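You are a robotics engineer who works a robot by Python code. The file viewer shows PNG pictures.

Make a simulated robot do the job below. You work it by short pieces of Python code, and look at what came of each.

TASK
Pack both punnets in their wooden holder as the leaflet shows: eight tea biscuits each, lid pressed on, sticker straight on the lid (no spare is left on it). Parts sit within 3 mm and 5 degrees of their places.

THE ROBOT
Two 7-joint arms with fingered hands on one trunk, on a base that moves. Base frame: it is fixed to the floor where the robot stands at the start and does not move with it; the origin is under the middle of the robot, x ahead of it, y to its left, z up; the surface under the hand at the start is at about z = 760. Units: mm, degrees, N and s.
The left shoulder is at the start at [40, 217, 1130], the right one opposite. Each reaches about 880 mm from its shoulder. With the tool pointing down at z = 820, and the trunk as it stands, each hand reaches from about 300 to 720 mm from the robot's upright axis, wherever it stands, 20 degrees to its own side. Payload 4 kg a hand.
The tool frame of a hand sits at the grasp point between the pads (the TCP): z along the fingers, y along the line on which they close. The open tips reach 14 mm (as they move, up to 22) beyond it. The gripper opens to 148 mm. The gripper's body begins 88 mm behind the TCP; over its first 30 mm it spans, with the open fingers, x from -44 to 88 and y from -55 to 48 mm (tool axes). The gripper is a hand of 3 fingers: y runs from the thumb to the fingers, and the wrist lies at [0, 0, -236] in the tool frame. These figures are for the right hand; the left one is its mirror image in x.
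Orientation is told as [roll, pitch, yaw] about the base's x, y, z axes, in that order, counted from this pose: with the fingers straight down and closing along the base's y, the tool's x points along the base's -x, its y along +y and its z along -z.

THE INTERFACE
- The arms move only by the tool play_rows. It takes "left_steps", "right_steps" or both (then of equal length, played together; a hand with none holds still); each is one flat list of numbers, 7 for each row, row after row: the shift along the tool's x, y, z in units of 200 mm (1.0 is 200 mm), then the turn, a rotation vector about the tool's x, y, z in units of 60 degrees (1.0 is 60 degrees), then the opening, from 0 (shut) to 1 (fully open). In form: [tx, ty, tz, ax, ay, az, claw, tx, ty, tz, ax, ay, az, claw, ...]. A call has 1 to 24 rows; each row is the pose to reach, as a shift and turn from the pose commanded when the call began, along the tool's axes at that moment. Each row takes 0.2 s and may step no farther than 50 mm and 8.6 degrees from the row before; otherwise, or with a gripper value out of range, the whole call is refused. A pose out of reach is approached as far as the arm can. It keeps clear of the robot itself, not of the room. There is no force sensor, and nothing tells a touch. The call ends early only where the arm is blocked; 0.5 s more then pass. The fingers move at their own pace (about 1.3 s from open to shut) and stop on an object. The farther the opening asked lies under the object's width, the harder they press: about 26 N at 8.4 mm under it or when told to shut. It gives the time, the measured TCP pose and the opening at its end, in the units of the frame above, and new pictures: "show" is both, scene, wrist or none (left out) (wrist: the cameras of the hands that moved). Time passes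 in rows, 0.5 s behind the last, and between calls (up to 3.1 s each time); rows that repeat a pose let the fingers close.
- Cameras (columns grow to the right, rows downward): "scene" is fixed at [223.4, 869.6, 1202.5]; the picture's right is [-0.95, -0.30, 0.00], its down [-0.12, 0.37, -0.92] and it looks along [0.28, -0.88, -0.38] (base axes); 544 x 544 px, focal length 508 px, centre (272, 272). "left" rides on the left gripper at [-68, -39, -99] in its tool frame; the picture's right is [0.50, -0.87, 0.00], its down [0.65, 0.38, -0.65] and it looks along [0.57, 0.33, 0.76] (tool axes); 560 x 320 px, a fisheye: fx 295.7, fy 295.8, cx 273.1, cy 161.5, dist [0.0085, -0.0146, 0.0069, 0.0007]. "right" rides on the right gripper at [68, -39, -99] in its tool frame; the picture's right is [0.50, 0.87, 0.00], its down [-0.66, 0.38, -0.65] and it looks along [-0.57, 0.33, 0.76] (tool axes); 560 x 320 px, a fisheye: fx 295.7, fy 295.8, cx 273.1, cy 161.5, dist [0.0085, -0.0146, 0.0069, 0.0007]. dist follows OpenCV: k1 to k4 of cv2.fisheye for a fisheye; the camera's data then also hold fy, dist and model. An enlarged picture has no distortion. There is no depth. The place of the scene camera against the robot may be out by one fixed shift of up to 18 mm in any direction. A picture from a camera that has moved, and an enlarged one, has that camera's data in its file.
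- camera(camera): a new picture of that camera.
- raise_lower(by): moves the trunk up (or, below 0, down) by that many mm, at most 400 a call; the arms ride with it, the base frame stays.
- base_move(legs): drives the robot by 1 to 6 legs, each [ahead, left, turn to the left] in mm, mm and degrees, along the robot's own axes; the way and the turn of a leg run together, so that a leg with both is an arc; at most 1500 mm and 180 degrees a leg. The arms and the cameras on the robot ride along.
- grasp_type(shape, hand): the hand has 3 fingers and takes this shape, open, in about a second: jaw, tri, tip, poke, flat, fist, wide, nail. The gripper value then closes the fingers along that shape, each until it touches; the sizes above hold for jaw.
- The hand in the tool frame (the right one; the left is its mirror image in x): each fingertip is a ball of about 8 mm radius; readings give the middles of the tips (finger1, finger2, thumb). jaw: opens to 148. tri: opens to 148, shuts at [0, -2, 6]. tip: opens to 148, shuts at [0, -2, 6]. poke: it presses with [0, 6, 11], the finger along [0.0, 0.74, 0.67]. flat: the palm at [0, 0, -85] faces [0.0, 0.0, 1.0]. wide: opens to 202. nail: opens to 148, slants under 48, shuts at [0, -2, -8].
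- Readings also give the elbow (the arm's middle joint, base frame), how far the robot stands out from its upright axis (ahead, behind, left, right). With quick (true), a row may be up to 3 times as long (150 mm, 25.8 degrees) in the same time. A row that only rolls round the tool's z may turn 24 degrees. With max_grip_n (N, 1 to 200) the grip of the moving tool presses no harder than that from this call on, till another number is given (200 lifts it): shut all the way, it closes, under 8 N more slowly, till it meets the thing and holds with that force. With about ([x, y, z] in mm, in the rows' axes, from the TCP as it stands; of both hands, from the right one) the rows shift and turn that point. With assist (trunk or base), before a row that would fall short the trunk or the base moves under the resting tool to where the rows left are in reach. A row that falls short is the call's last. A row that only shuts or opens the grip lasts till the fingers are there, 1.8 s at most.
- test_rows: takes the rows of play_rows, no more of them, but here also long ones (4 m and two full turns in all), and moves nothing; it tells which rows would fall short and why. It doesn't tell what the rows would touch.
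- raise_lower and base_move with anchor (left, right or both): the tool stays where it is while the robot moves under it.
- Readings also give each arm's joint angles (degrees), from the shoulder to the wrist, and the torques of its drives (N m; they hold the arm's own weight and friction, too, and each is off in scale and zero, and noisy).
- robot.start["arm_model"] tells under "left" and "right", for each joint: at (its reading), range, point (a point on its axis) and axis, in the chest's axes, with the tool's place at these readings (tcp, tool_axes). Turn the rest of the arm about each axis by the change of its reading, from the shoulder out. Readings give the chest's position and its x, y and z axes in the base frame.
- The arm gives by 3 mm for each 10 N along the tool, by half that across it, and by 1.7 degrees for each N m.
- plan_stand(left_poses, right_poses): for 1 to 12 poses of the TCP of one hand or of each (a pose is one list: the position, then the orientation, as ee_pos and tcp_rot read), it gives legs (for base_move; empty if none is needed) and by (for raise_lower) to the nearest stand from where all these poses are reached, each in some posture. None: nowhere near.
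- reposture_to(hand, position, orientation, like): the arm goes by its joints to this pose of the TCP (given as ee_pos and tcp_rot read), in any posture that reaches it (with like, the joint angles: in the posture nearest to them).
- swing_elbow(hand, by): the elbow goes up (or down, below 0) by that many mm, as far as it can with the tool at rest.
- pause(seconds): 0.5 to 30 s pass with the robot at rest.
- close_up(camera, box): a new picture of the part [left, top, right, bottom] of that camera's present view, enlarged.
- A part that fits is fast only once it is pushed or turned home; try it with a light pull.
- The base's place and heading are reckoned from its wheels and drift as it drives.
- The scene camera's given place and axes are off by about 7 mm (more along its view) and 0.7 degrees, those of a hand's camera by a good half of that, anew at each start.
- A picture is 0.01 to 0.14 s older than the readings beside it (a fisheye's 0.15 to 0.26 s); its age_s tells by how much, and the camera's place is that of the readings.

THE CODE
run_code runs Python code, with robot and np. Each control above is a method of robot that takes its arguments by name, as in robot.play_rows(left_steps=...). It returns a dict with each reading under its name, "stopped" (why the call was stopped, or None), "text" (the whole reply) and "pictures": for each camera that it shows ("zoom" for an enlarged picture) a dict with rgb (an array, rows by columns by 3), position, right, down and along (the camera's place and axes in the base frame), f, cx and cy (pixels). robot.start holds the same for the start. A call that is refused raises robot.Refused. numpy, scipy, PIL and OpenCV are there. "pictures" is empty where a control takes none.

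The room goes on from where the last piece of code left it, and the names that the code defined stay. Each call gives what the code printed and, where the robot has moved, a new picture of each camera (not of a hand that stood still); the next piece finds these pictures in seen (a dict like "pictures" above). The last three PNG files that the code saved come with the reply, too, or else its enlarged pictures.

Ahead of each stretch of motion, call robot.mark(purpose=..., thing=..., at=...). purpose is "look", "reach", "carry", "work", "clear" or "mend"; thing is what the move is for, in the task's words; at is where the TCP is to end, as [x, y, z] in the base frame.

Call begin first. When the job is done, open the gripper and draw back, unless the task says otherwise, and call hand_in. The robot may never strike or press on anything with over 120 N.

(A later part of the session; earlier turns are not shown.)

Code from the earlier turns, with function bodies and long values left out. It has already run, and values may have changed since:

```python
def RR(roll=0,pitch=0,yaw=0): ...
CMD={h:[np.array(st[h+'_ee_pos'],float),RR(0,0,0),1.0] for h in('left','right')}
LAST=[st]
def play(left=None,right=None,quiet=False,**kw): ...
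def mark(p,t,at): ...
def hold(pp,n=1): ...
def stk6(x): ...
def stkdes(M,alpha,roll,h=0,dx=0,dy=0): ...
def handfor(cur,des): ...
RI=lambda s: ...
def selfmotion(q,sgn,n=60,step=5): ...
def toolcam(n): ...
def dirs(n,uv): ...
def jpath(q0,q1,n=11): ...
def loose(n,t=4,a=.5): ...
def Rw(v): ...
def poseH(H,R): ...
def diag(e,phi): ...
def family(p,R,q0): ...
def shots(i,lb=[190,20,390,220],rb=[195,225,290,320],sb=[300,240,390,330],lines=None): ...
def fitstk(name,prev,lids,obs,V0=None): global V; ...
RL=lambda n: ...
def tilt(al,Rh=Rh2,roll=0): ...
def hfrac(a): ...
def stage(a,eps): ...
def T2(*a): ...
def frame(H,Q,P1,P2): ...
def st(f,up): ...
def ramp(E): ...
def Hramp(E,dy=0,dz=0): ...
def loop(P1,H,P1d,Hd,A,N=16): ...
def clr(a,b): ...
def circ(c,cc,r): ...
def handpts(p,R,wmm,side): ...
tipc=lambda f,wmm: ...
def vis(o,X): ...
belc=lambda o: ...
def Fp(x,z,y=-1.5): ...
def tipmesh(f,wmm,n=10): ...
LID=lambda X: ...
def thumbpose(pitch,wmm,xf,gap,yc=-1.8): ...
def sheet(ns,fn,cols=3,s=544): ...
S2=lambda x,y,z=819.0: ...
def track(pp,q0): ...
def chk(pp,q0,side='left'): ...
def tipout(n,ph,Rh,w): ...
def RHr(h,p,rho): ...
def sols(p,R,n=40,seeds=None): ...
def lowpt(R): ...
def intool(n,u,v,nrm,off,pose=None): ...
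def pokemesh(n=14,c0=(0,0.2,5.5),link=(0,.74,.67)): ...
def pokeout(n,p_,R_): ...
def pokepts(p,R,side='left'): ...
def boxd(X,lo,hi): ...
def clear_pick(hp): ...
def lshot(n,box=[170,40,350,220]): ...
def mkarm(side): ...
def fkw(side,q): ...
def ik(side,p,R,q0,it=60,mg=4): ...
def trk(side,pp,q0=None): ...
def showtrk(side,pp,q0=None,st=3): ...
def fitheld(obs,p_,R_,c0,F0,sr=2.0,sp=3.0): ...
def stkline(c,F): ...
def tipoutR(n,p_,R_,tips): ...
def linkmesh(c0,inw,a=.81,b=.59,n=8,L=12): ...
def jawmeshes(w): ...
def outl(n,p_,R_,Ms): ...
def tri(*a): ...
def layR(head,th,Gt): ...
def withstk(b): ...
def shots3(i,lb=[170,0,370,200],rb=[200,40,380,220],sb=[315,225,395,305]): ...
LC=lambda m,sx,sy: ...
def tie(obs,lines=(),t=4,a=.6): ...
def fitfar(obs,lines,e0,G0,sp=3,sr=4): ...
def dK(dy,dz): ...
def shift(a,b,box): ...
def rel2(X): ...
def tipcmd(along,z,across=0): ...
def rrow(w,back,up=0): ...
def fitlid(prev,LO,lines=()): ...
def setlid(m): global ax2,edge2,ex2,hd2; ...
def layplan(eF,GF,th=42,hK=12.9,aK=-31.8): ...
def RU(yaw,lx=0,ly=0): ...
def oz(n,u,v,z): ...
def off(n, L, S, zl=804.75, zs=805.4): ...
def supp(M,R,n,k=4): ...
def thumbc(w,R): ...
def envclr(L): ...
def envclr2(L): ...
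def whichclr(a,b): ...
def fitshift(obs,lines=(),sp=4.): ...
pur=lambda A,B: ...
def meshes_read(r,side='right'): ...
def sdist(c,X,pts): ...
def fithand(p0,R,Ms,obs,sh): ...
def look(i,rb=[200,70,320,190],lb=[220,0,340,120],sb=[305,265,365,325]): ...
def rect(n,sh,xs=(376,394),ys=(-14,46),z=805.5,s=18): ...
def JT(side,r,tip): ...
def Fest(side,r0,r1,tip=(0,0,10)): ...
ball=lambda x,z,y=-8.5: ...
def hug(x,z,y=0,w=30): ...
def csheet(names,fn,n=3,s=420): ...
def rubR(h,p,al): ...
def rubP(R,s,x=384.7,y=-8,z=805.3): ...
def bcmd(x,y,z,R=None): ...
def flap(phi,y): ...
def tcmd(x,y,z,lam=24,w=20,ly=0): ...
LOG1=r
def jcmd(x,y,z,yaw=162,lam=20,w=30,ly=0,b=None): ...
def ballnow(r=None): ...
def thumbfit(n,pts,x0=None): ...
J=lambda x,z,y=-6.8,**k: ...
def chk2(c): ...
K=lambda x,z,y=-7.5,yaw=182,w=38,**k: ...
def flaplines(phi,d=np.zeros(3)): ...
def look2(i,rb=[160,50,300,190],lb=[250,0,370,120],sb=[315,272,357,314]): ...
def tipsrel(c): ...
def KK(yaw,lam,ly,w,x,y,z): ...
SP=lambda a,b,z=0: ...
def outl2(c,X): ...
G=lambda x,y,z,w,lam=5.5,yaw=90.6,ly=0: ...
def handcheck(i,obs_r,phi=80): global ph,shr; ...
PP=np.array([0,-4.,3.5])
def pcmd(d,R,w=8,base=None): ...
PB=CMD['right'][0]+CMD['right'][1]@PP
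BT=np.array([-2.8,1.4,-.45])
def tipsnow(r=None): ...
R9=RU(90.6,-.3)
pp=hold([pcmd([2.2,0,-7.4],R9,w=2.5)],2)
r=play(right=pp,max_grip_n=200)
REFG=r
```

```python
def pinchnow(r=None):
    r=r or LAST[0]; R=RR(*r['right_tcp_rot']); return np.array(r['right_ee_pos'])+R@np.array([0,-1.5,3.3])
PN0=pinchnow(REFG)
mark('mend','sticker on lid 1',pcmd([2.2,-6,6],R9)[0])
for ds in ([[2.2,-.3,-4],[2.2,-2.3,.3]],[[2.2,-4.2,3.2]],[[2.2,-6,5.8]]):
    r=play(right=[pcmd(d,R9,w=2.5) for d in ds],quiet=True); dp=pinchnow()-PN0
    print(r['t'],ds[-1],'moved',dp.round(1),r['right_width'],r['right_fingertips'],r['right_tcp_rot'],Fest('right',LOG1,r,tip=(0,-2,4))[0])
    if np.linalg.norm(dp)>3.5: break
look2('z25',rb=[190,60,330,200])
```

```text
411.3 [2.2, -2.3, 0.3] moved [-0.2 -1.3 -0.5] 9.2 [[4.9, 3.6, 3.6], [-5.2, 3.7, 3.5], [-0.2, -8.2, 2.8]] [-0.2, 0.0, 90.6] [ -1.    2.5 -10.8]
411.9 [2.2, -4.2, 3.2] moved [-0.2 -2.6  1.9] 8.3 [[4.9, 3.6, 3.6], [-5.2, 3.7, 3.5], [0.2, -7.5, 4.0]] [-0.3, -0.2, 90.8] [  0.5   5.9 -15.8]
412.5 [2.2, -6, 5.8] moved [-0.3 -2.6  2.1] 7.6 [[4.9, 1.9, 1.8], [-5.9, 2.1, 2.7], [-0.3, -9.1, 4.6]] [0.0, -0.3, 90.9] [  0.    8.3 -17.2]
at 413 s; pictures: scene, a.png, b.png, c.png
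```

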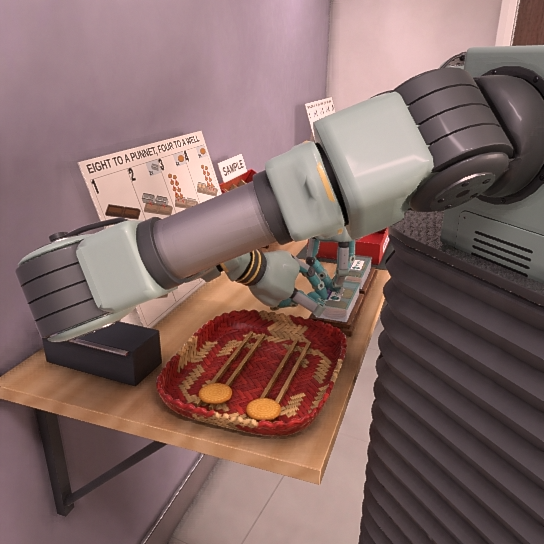

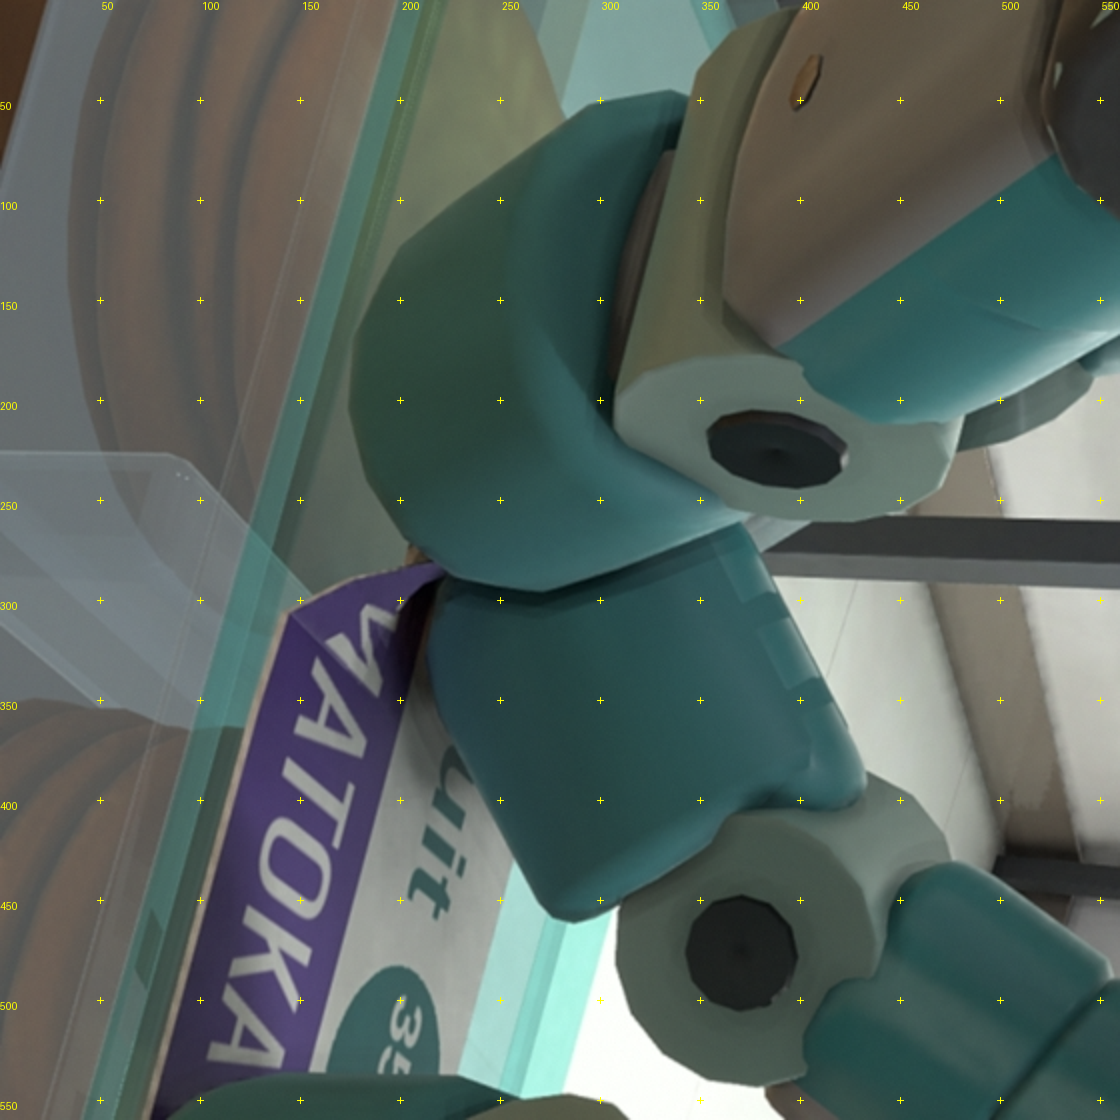

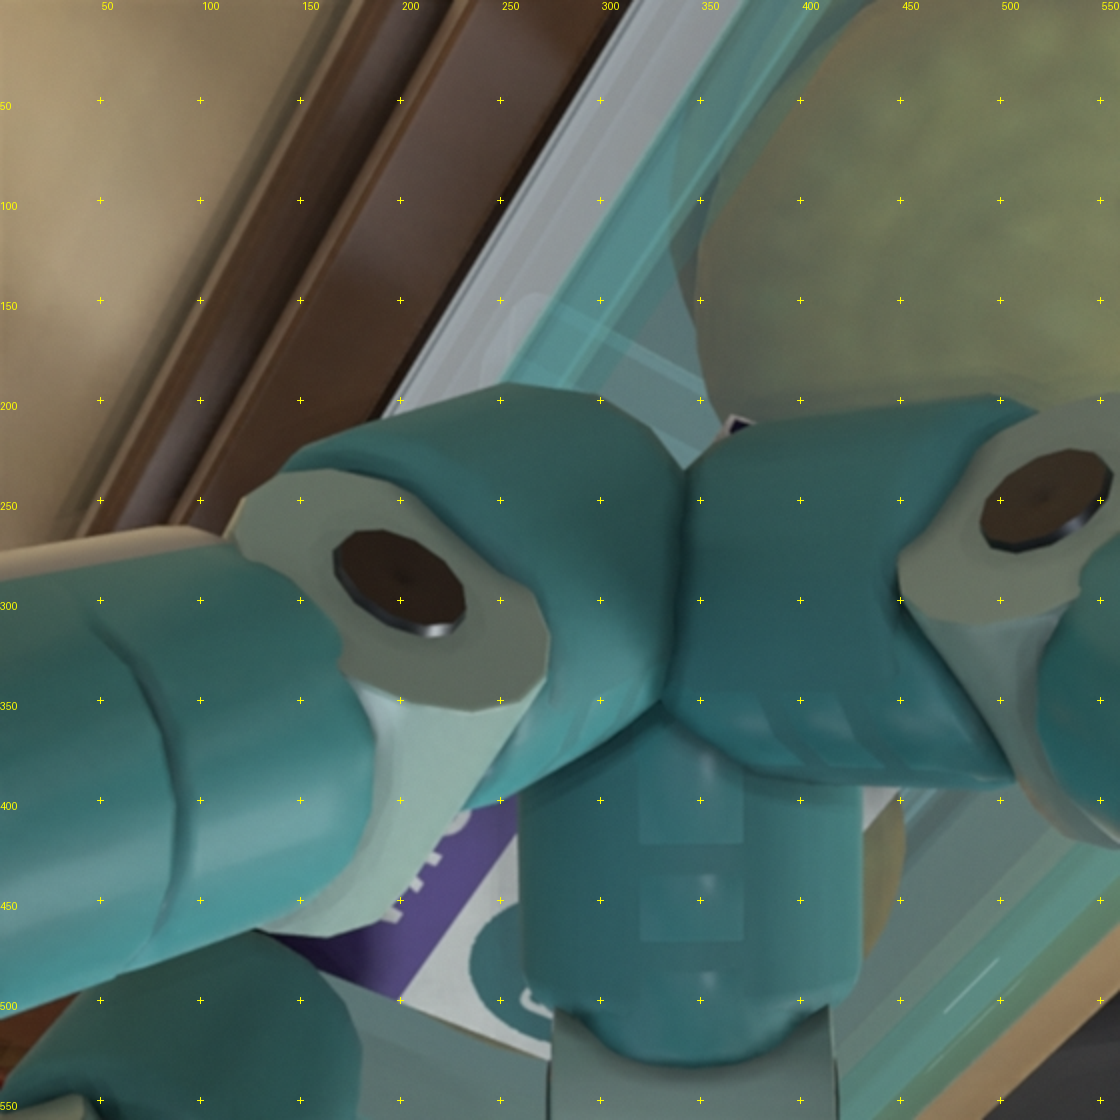

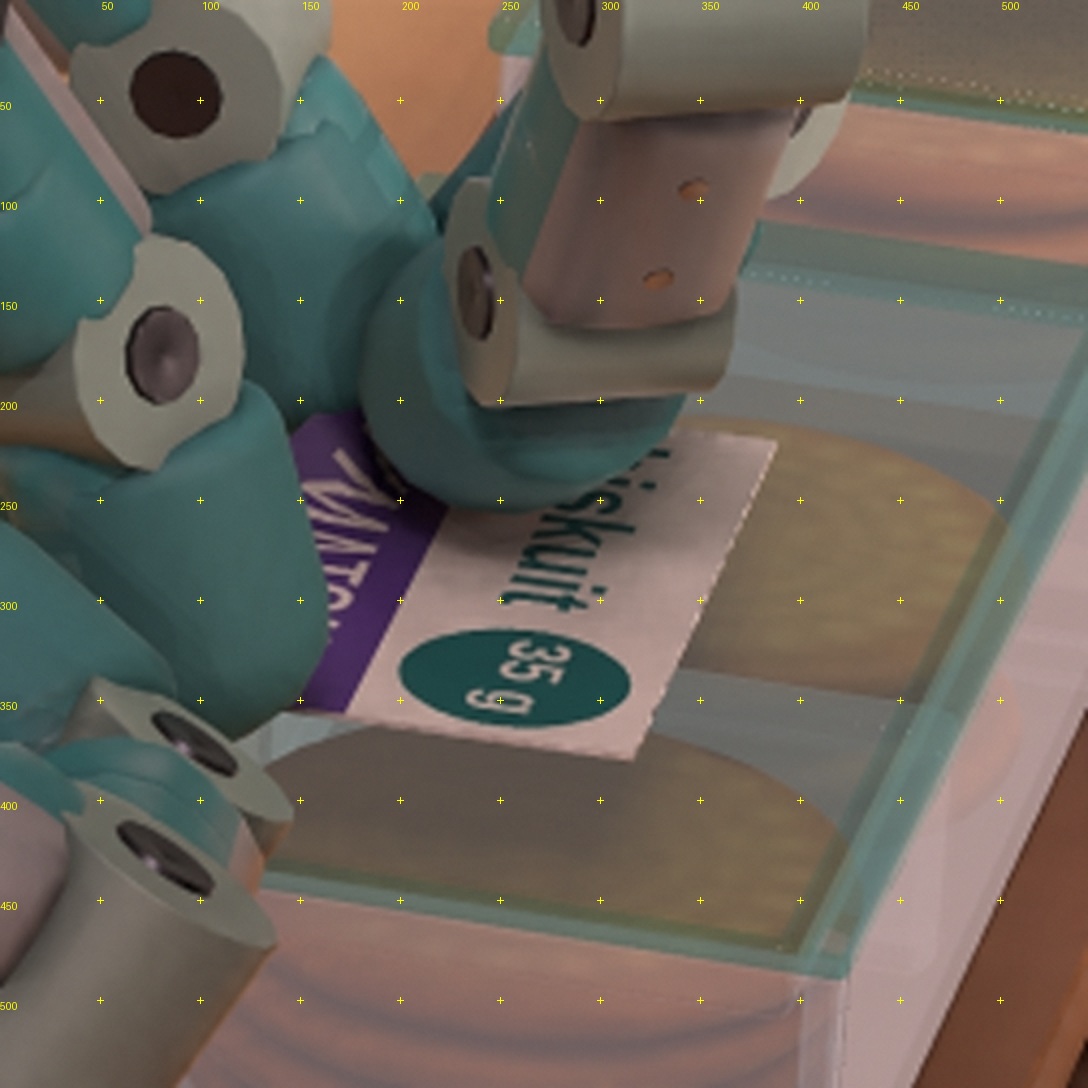

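```python
pp=[pcmd([2.2,-3,0],R9,w=2.5),pcmd([2.2,-.5,-4.5],R9,w=2.5),pcmd([2.2,.5,-6.5],R9,w=2.5)]
mark('mend','sticker on lid 1',pp[-1][0])
r=play(right=pp,quiet=True); dp=pinchnow()-PN0
print(r['t'],'moved',dp.round(1),r['right_width'],r['right_fingertips'],r['right_tcp_rot'],Fest('right',LOG1,r,tip=(0,-2,4))[0],tipsnow())
look2('z26',rb=[190,60,330,200])
```

```text
413.6 moved [-0.9 -2.5  1.7] 8.6 [[4.1, 2.7, 1.8], [-5.0, 3.4, 3.2], [0.0, -8.3, 4.1]] [-0.4, 0.1, 90.5] [-2.4 -2.6  3.7] [array([-18.3,  -6.9,  13.4]), array([-19. ,   2.2,  12. ]), array([-7.3, -2.7, 11.2])]
at 414 s; pictures: scene, a.png, b.png, c.png
```

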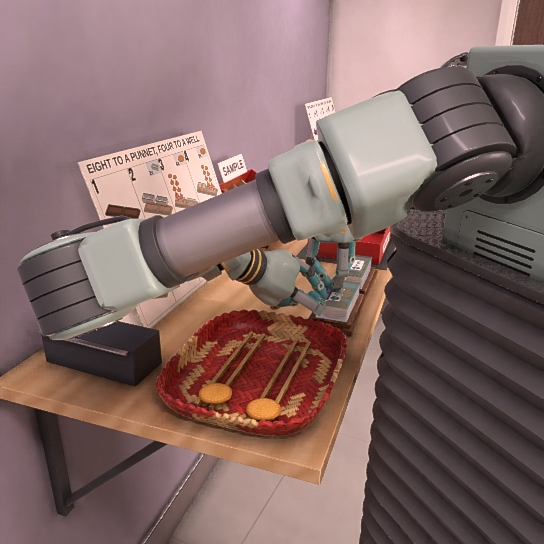

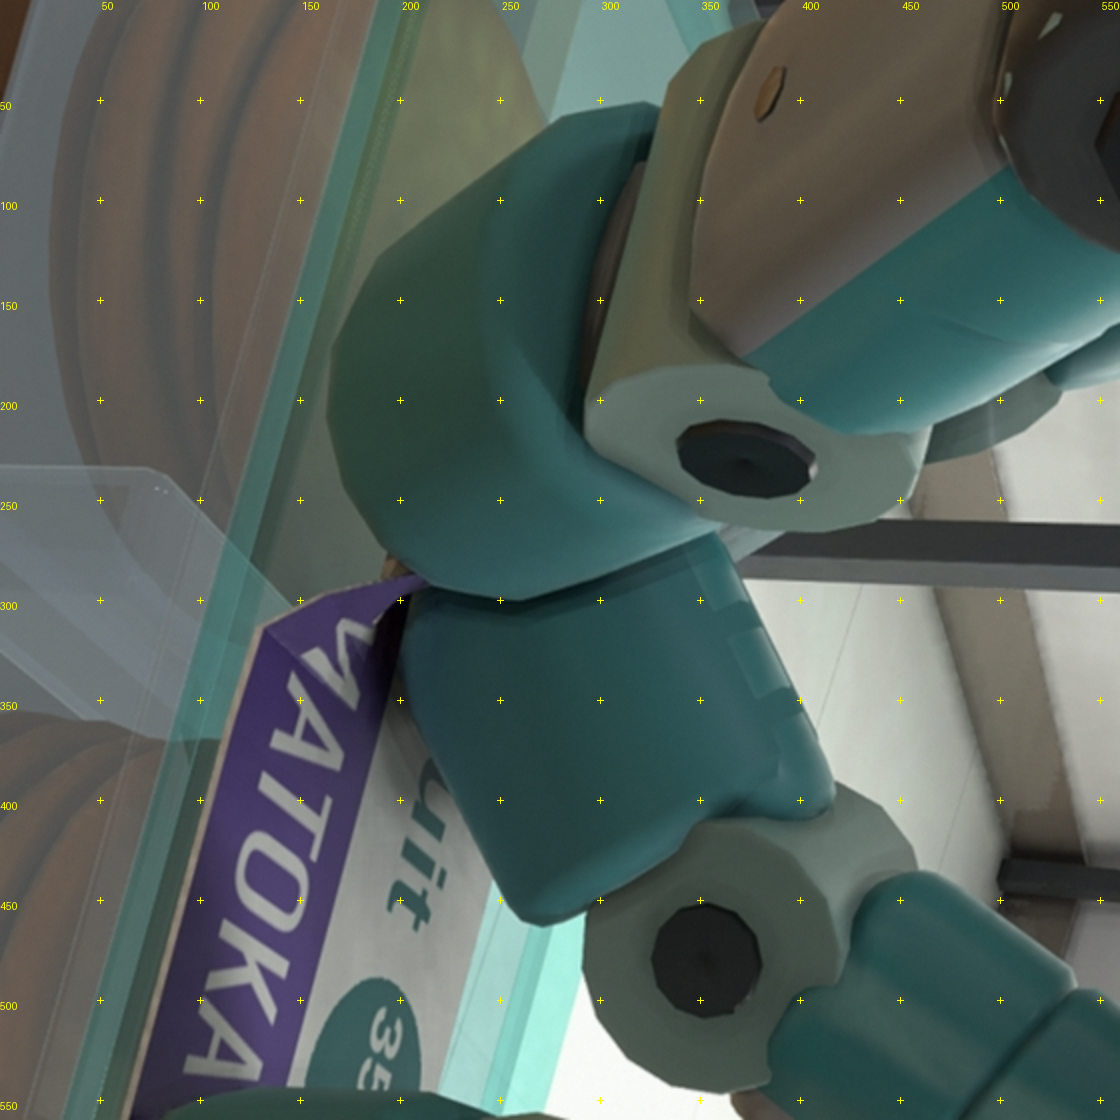

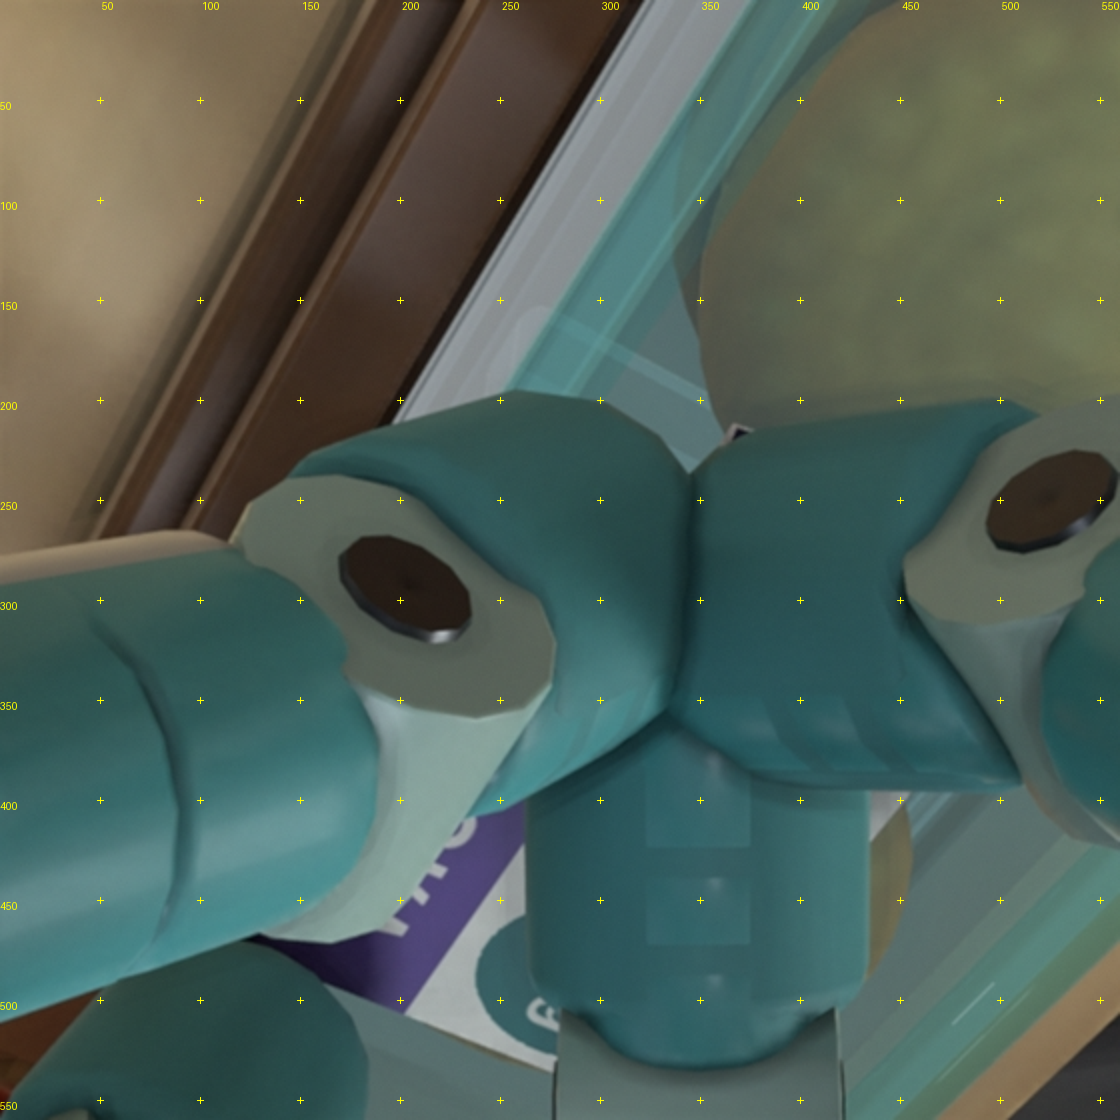

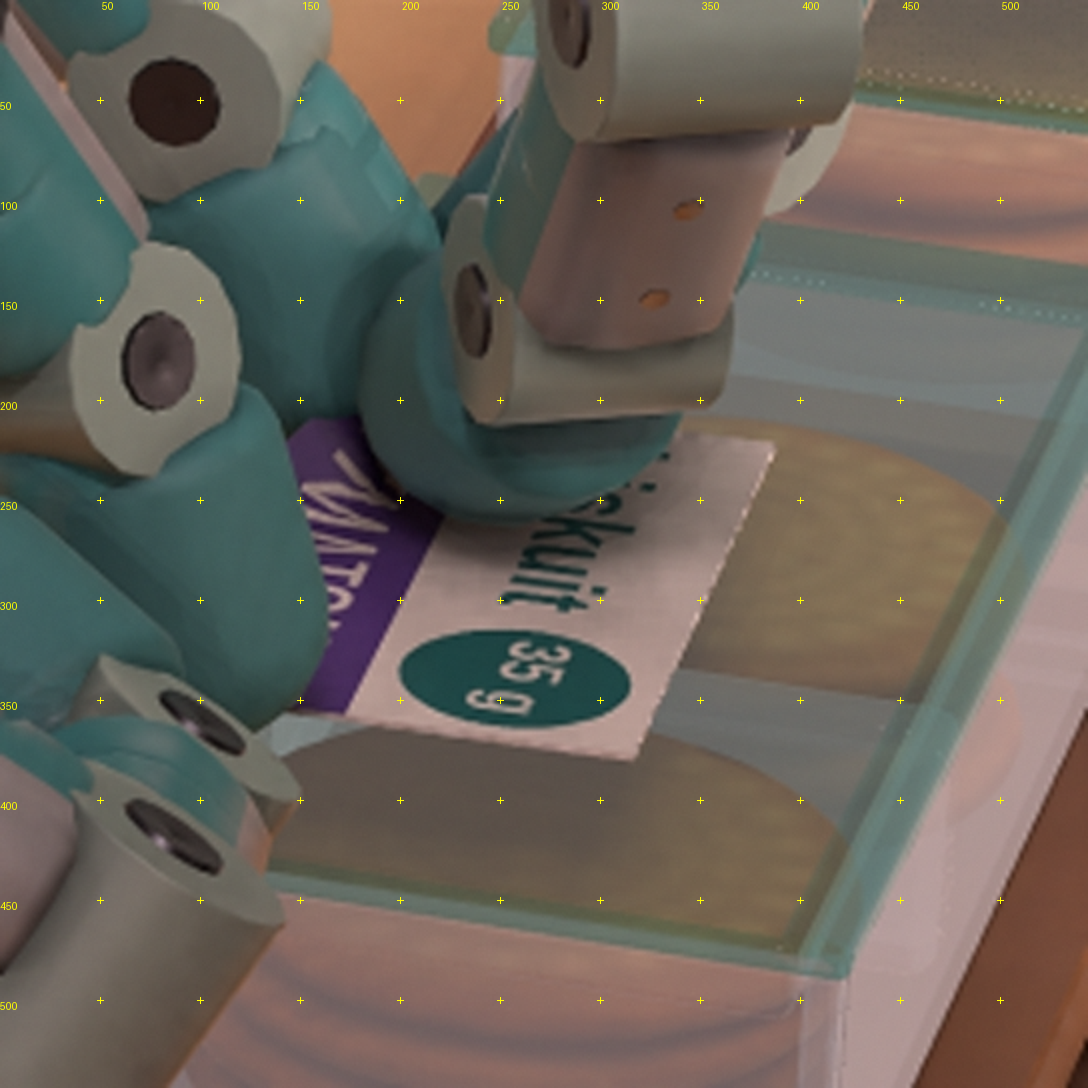

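```python
PN1=pinchnow()
mark('mend','sticker on lid 1',pcmd([2.2,8,-1],R9)[0])
for ds in ([[2.2,1.5,-4.5],[2.2,3,-2.5]],[[2.2,5.3,-1.5]],[[2.2,7.5,-1]]):
    r=play(right=[pcmd(d,R9,w=2.5) for d in ds],quiet=True); dp=pinchnow()-PN1
    print(r['t'],ds[-1],'moved',dp.round(1),r['right_width'],r['right_fingertips'],r['right_tcp_rot'],Fest('right',LOG1,r,tip=(0,-2,4))[0])
    if np.linalg.norm(dp)>3.2: break
look2('z27',rb=[190,60,330,200])
```

```text
414.6 [2.2, 3, -2.5] moved [-0.1  0.4  0.3] 8.5 [[5.8, 3.3, 2.5], [-5.0, 3.4, 3.2], [0.0, -8.3, 4.1]] [-0.4, 0.2, 90.3] [-1.4 -5.5 -2.6]
415.1 [2.2, 5.3, -1.5] moved [0.6 1.7 0.6] 8.5 [[5.8, 3.3, 2.5], [-5.0, 3.4, 3.2], [0.0, -8.3, 4.1]] [-0.3, 0.4, 90.1] [-1.6 -7.6 -4.3]
415.8 [2.2, 7.5, -1] moved [0.6 2.6 0.6] 8.5 [[5.8, 3.3, 2.5], [-5.0, 3.4, 3.2], [0.0, -8.3, 4.1]] [-0.4, 0.6, 90.1] [-1.3 -9.4 -4.6]
at 416 s; pictures: scene, right, a.png, b.png, c.png
```

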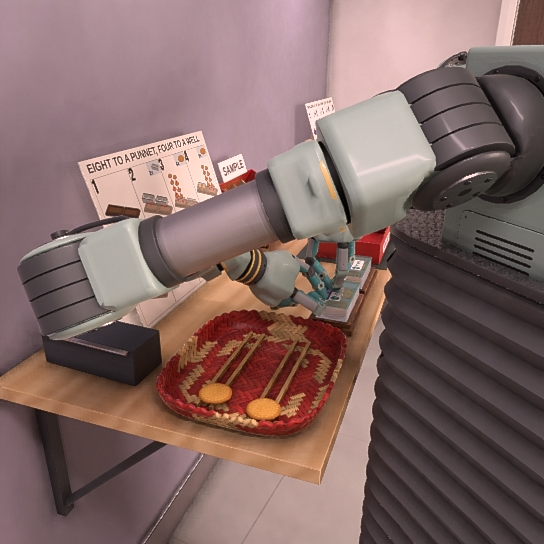

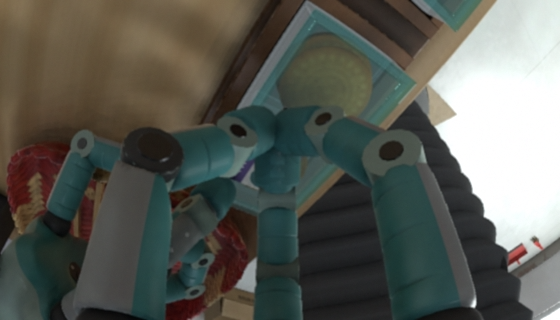

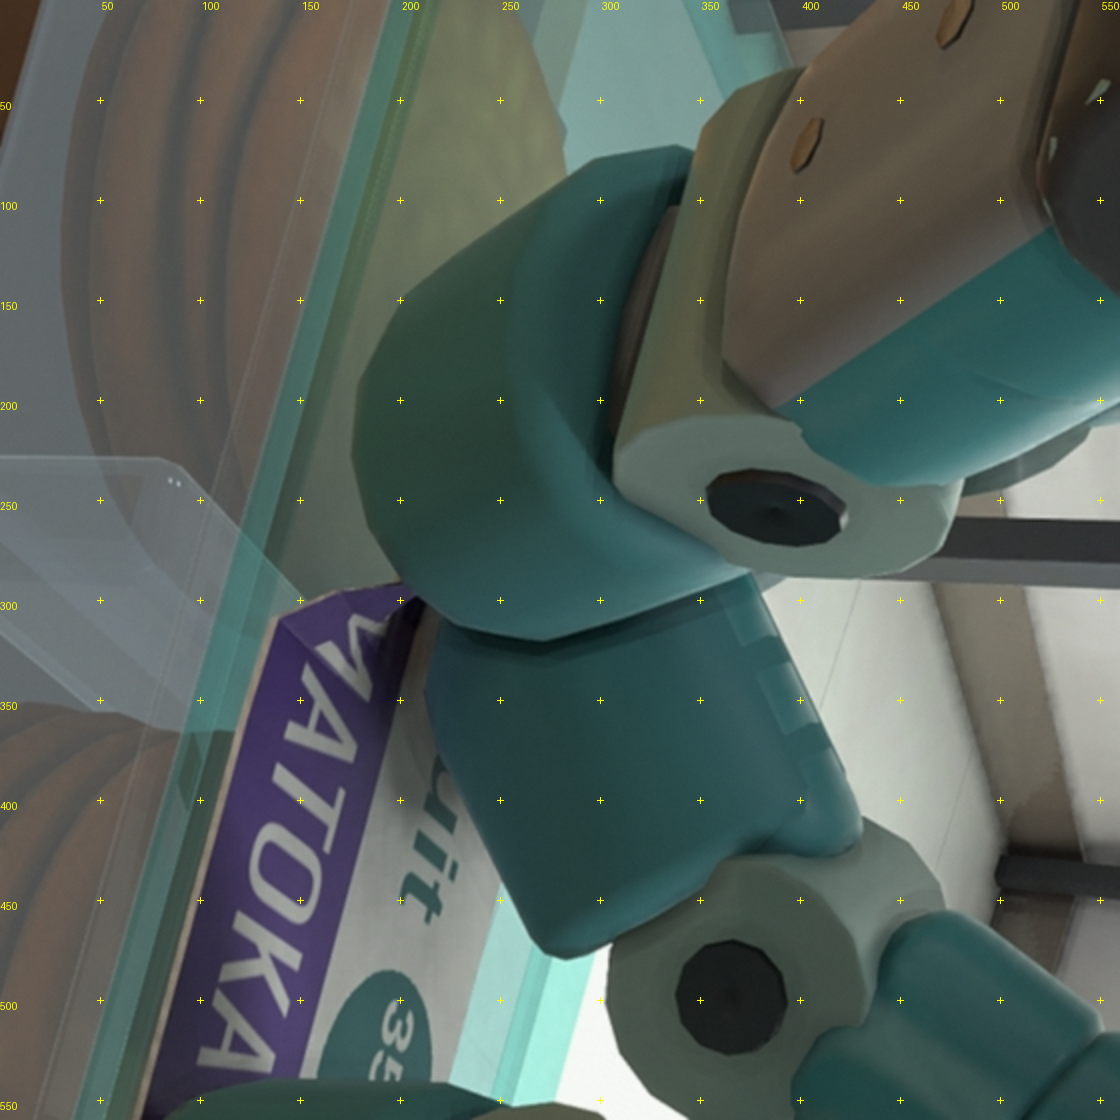

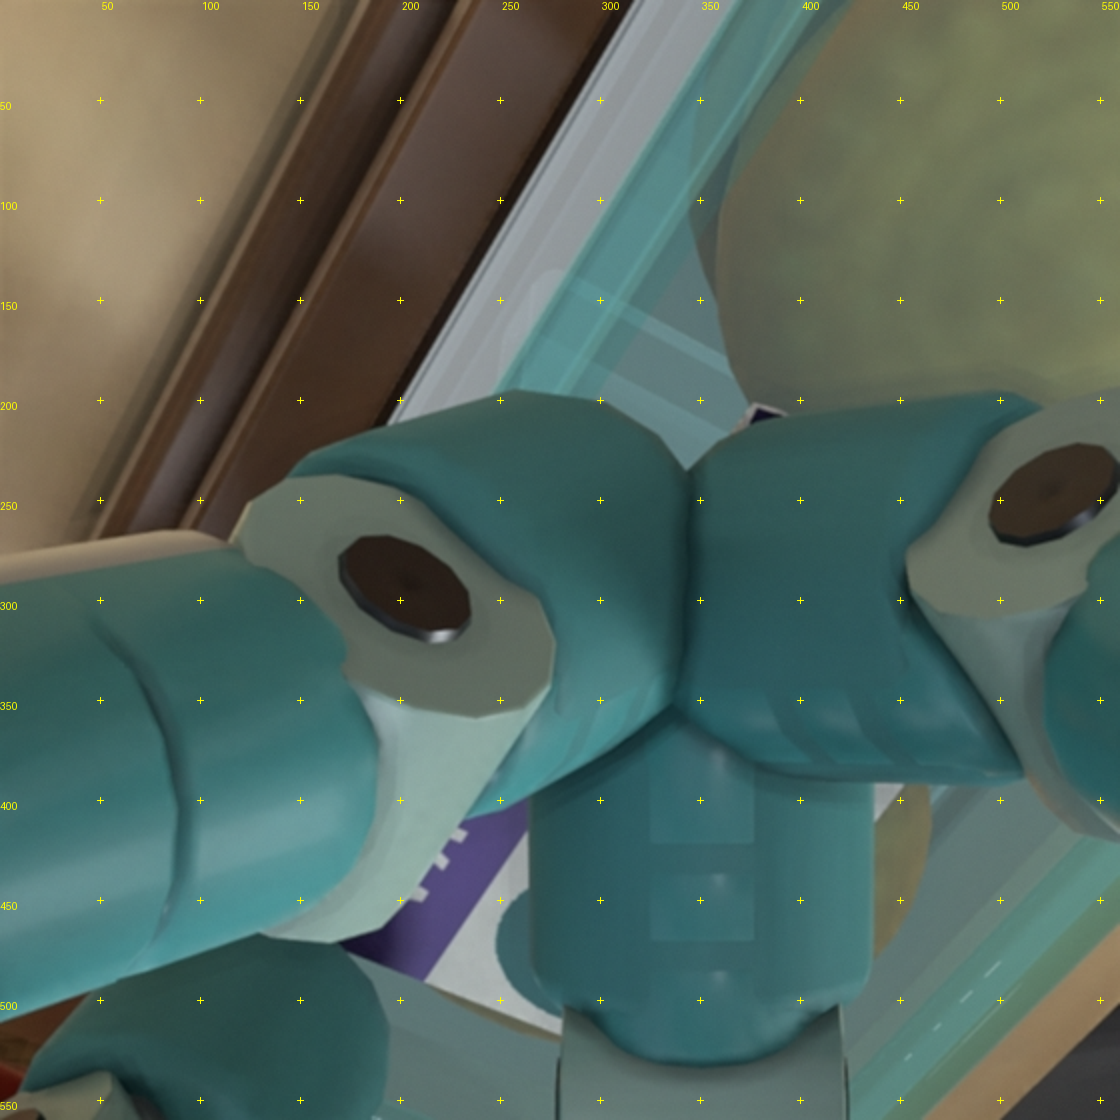

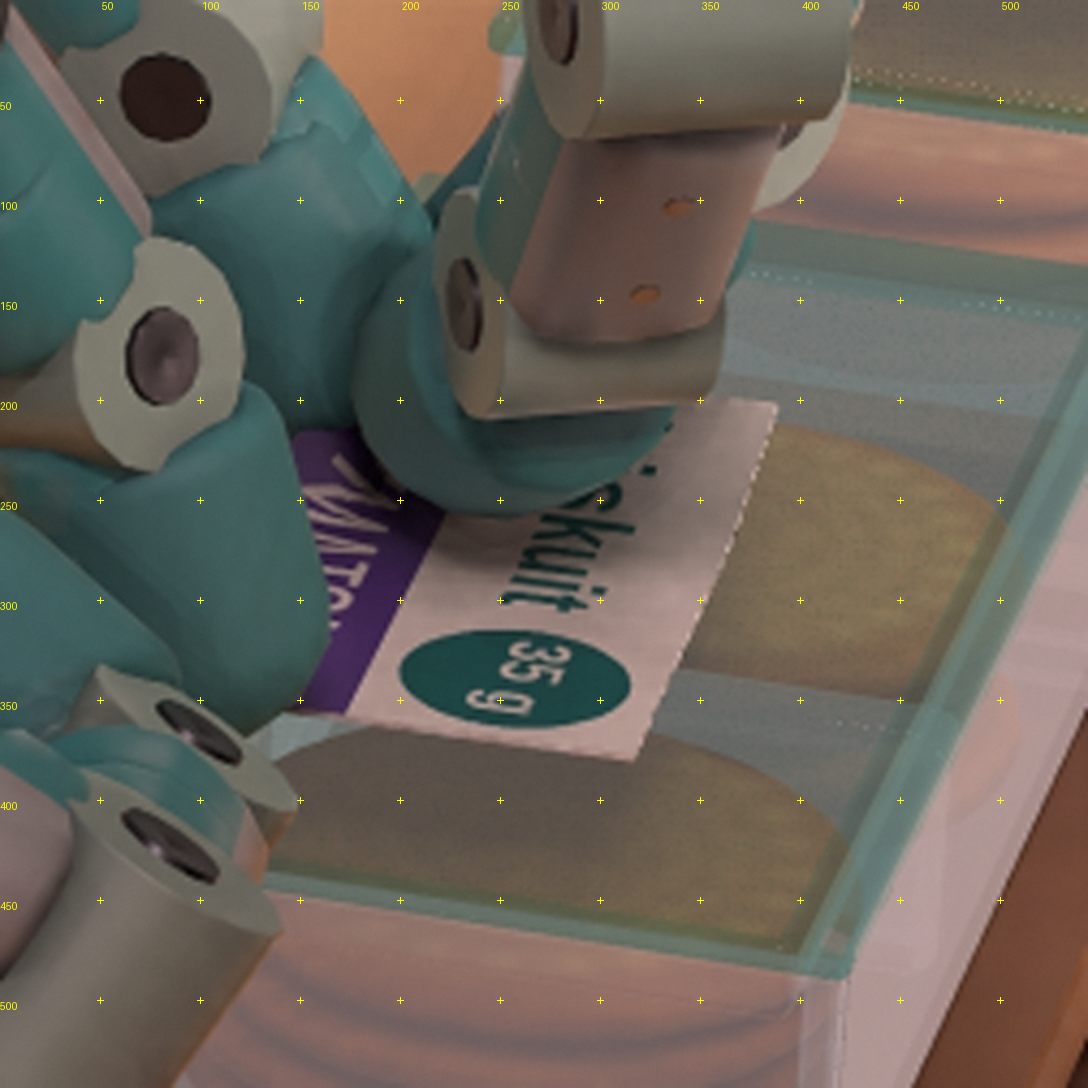

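```python
print(chk2(pcmd([2.2,13,25],R9,w=2.5)))
PN2=pinchnow()
mark('mend','sticker on lid 1',pcmd([2.2,1,6],R9)[0])
for ds in ([[2.2,4.5,.8],[2.2,2,3]],[[2.2,1.3,5]],[[2.2,1,6.8]]):
    r=play(right=[pcmd(d,R9,w=2.5) for d in ds],quiet=True); dp=pinchnow()-PN2
    print(r['t'],ds[-1],'moved',dp.round(1),r['right_width'],r['right_fingertips'],r['right_tcp_rot'],Fest('right',LOG1,r,tip=(0,-2,4))[0])
    if dp[2]>2.8: break
look2('z28',rb=[190,60,330,200])
```

```text
clr 14.2 (24,3) f2 [-14.9  20.5  37.5] q [  99.    0. -109.  100. -108.   82.   29.] e0.0
416.6 [2.2, 2, 3] moved [-1.2  0.2  4.3] 8.5 [[3.9, 3.0, 3.0], [-5.0, 3.4, 3.2], [0.0, -8.3, 4.1]] [-0.3, 0.2, 90.6] [-1.2 -2.7 -4.6]
at 417 s; pictures: scene, right, a.png, b.png, c.png
```

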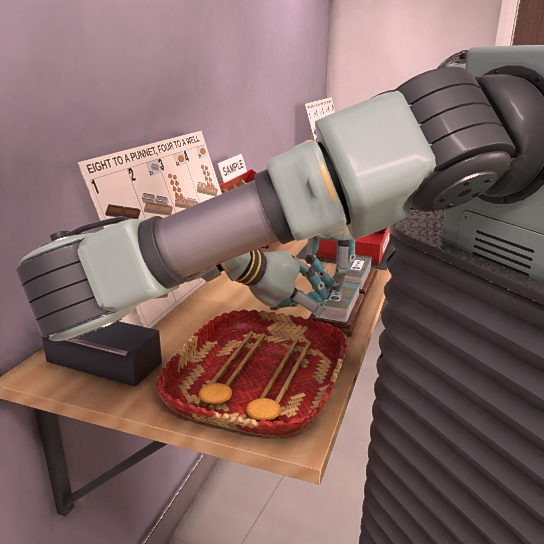

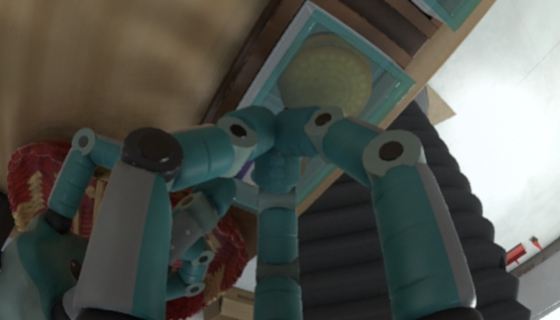

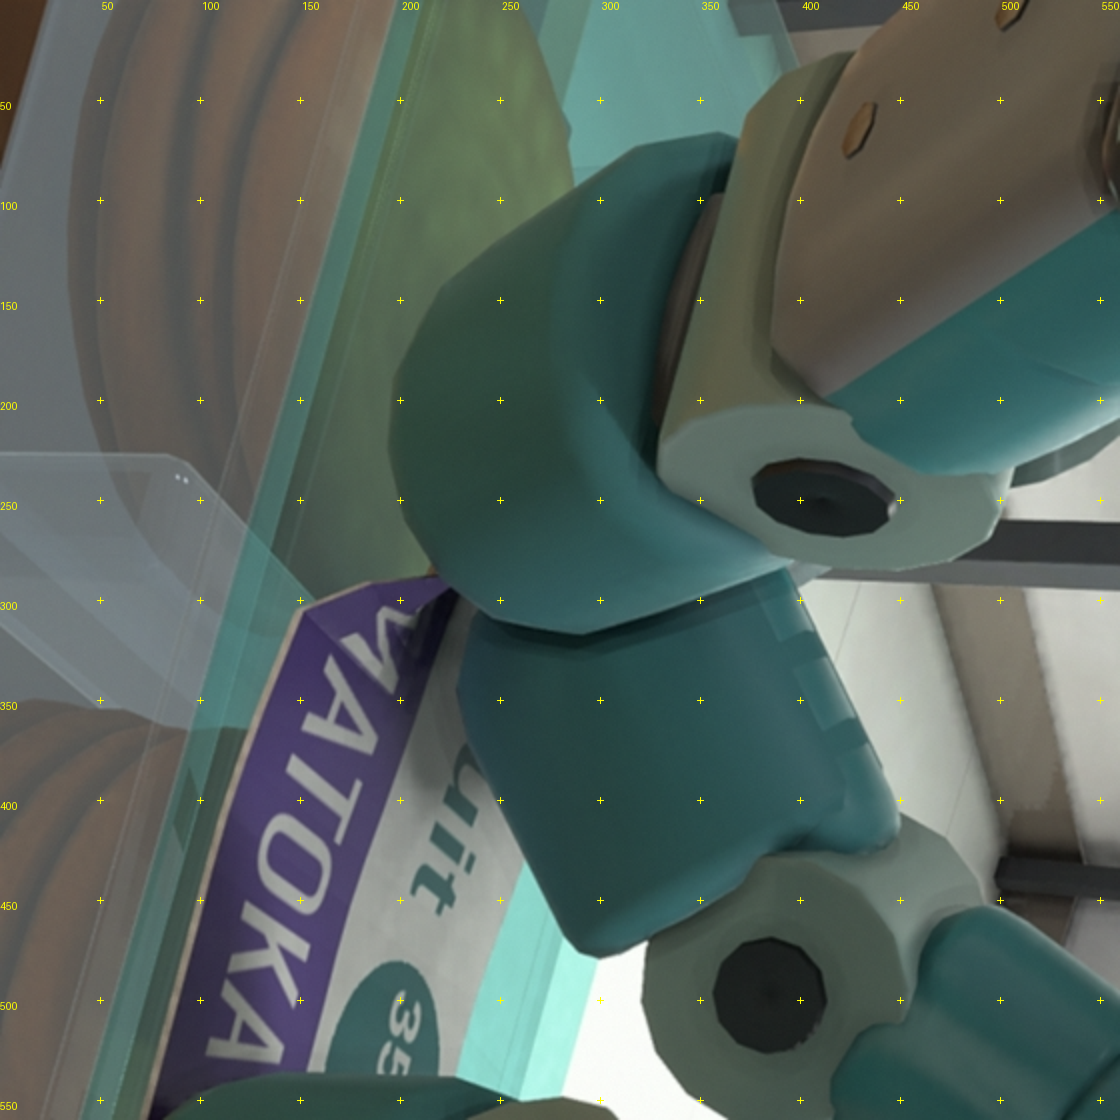

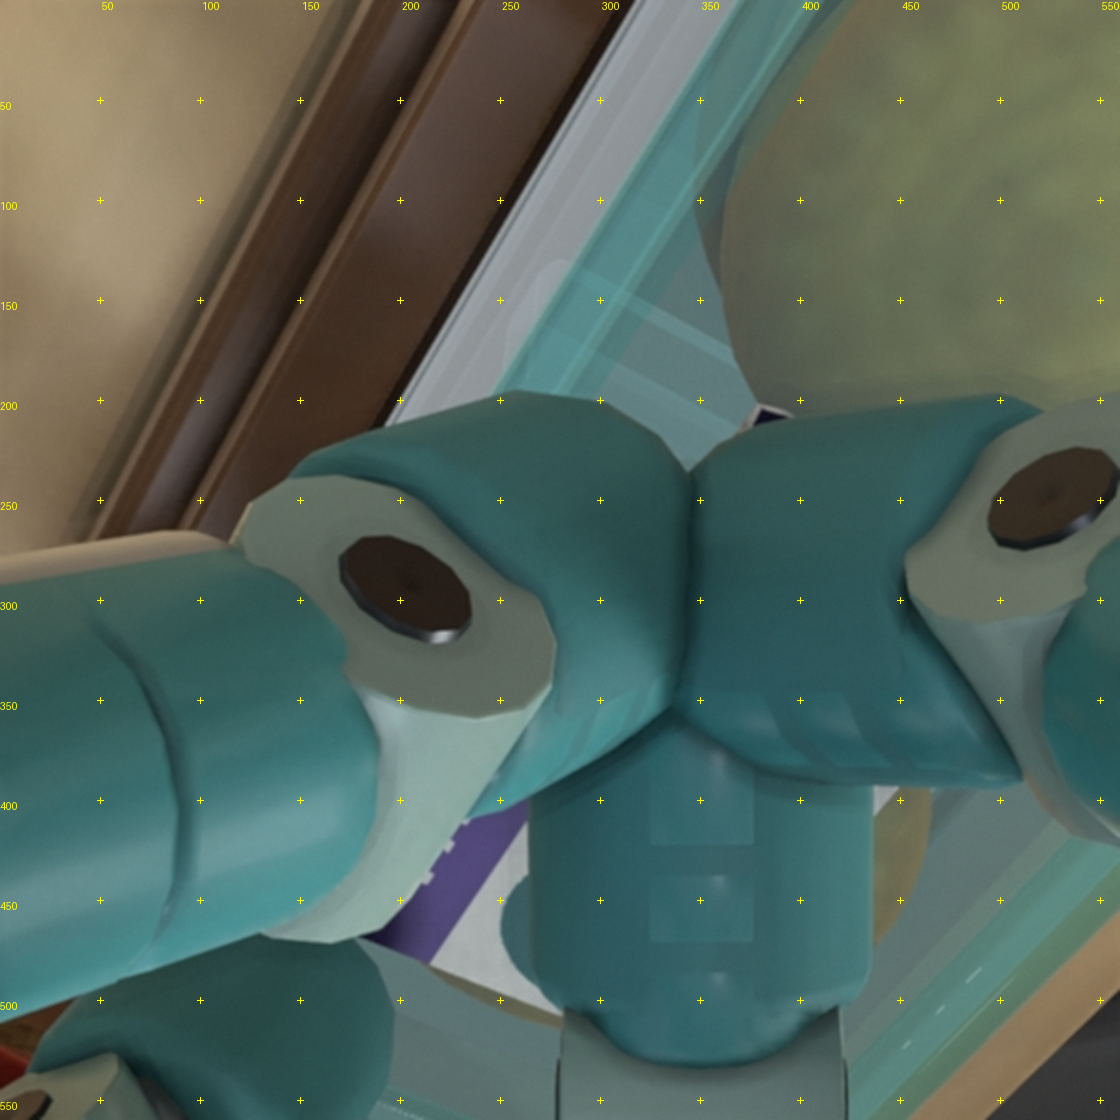

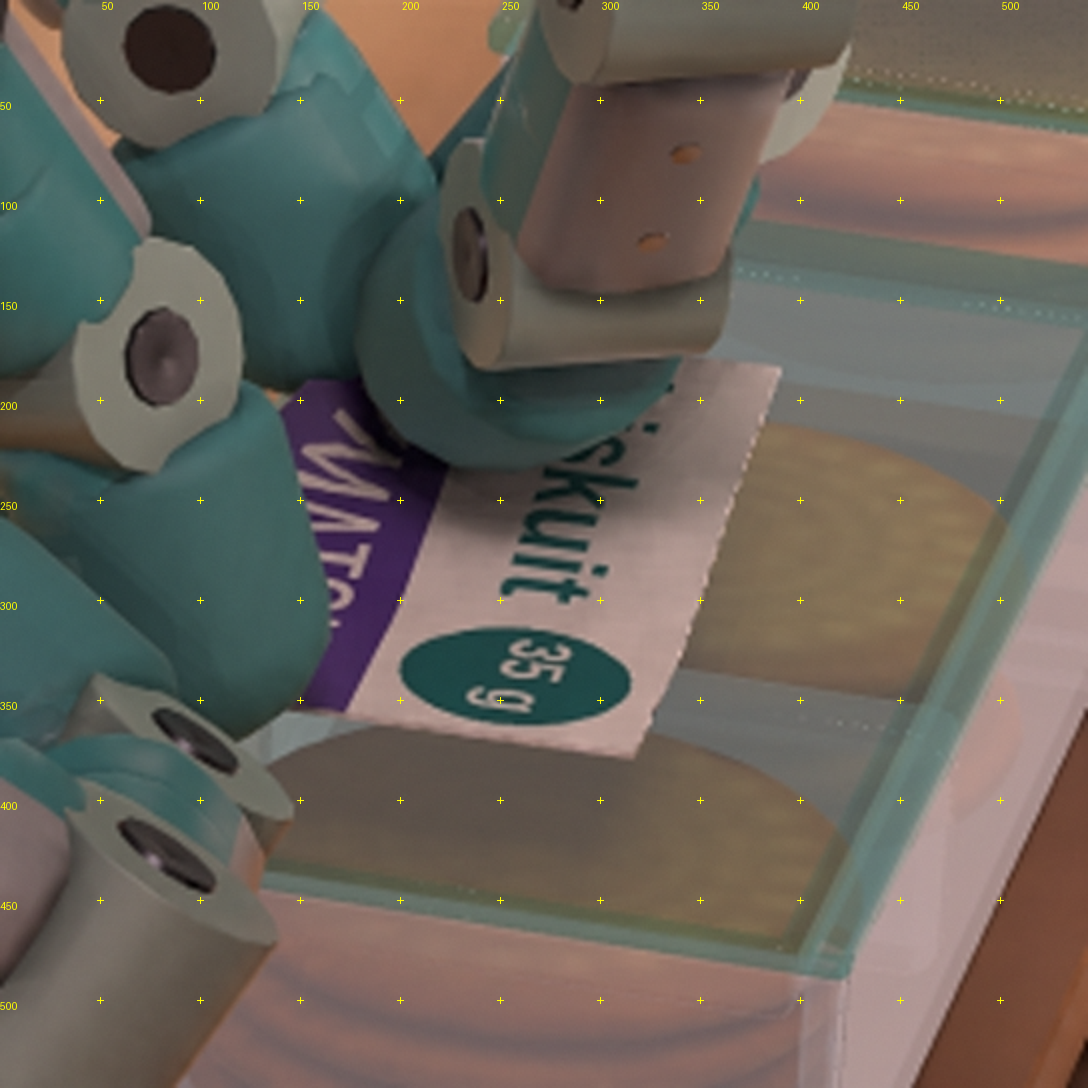

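```python
def arc(th,st=0):
    t=np.radians(th); return [2.2,0.9+18*(np.cos(np.radians(13))-np.cos(t))-st*np.cos(t),3+18*(np.sin(t)-np.sin(np.radians(13)))+st*np.sin(t)]
PN3=pinchnow()
mark('mend','sticker on lid 1',pcmd(arc(50,12),R9)[0])
for ds in ([arc(24,.3),arc(36,.6),arc(46,1.5),arc(50,3.5)],[arc(50,6)],[arc(50,8.5)]):
    r=play(right=[pcmd(d,R9,w=2.5) for d in ds],quiet=True); dp=pinchnow()-PN3; F=Fest('right',LOG1,r,tip=(0,-2,4))[0]
    print(r['t'],np.round(ds[-1],1),'moved',dp.round(1),r['right_width'],r['right_fingertips'],r['right_tcp_rot'],F)
    if F[1]<1.5 and F[2]>-6: break
look2('z29',rb=[190,60,330,200],sb=[312,265,362,315])
```

```text
418.9 [ 2.2  4.6 15.4] moved [ 2.7  2.6 12.7] 8.5 [[3.9, 3.0, 3.0], [-5.0, 3.4, 3.2], [0.0, -8.3, 4.1]] [-0.4, 0.1, 90.4] [-0.7 -0.7 -3.9]
at 419 s; pictures: scene, right, left, a.png, b.png, c.png
```

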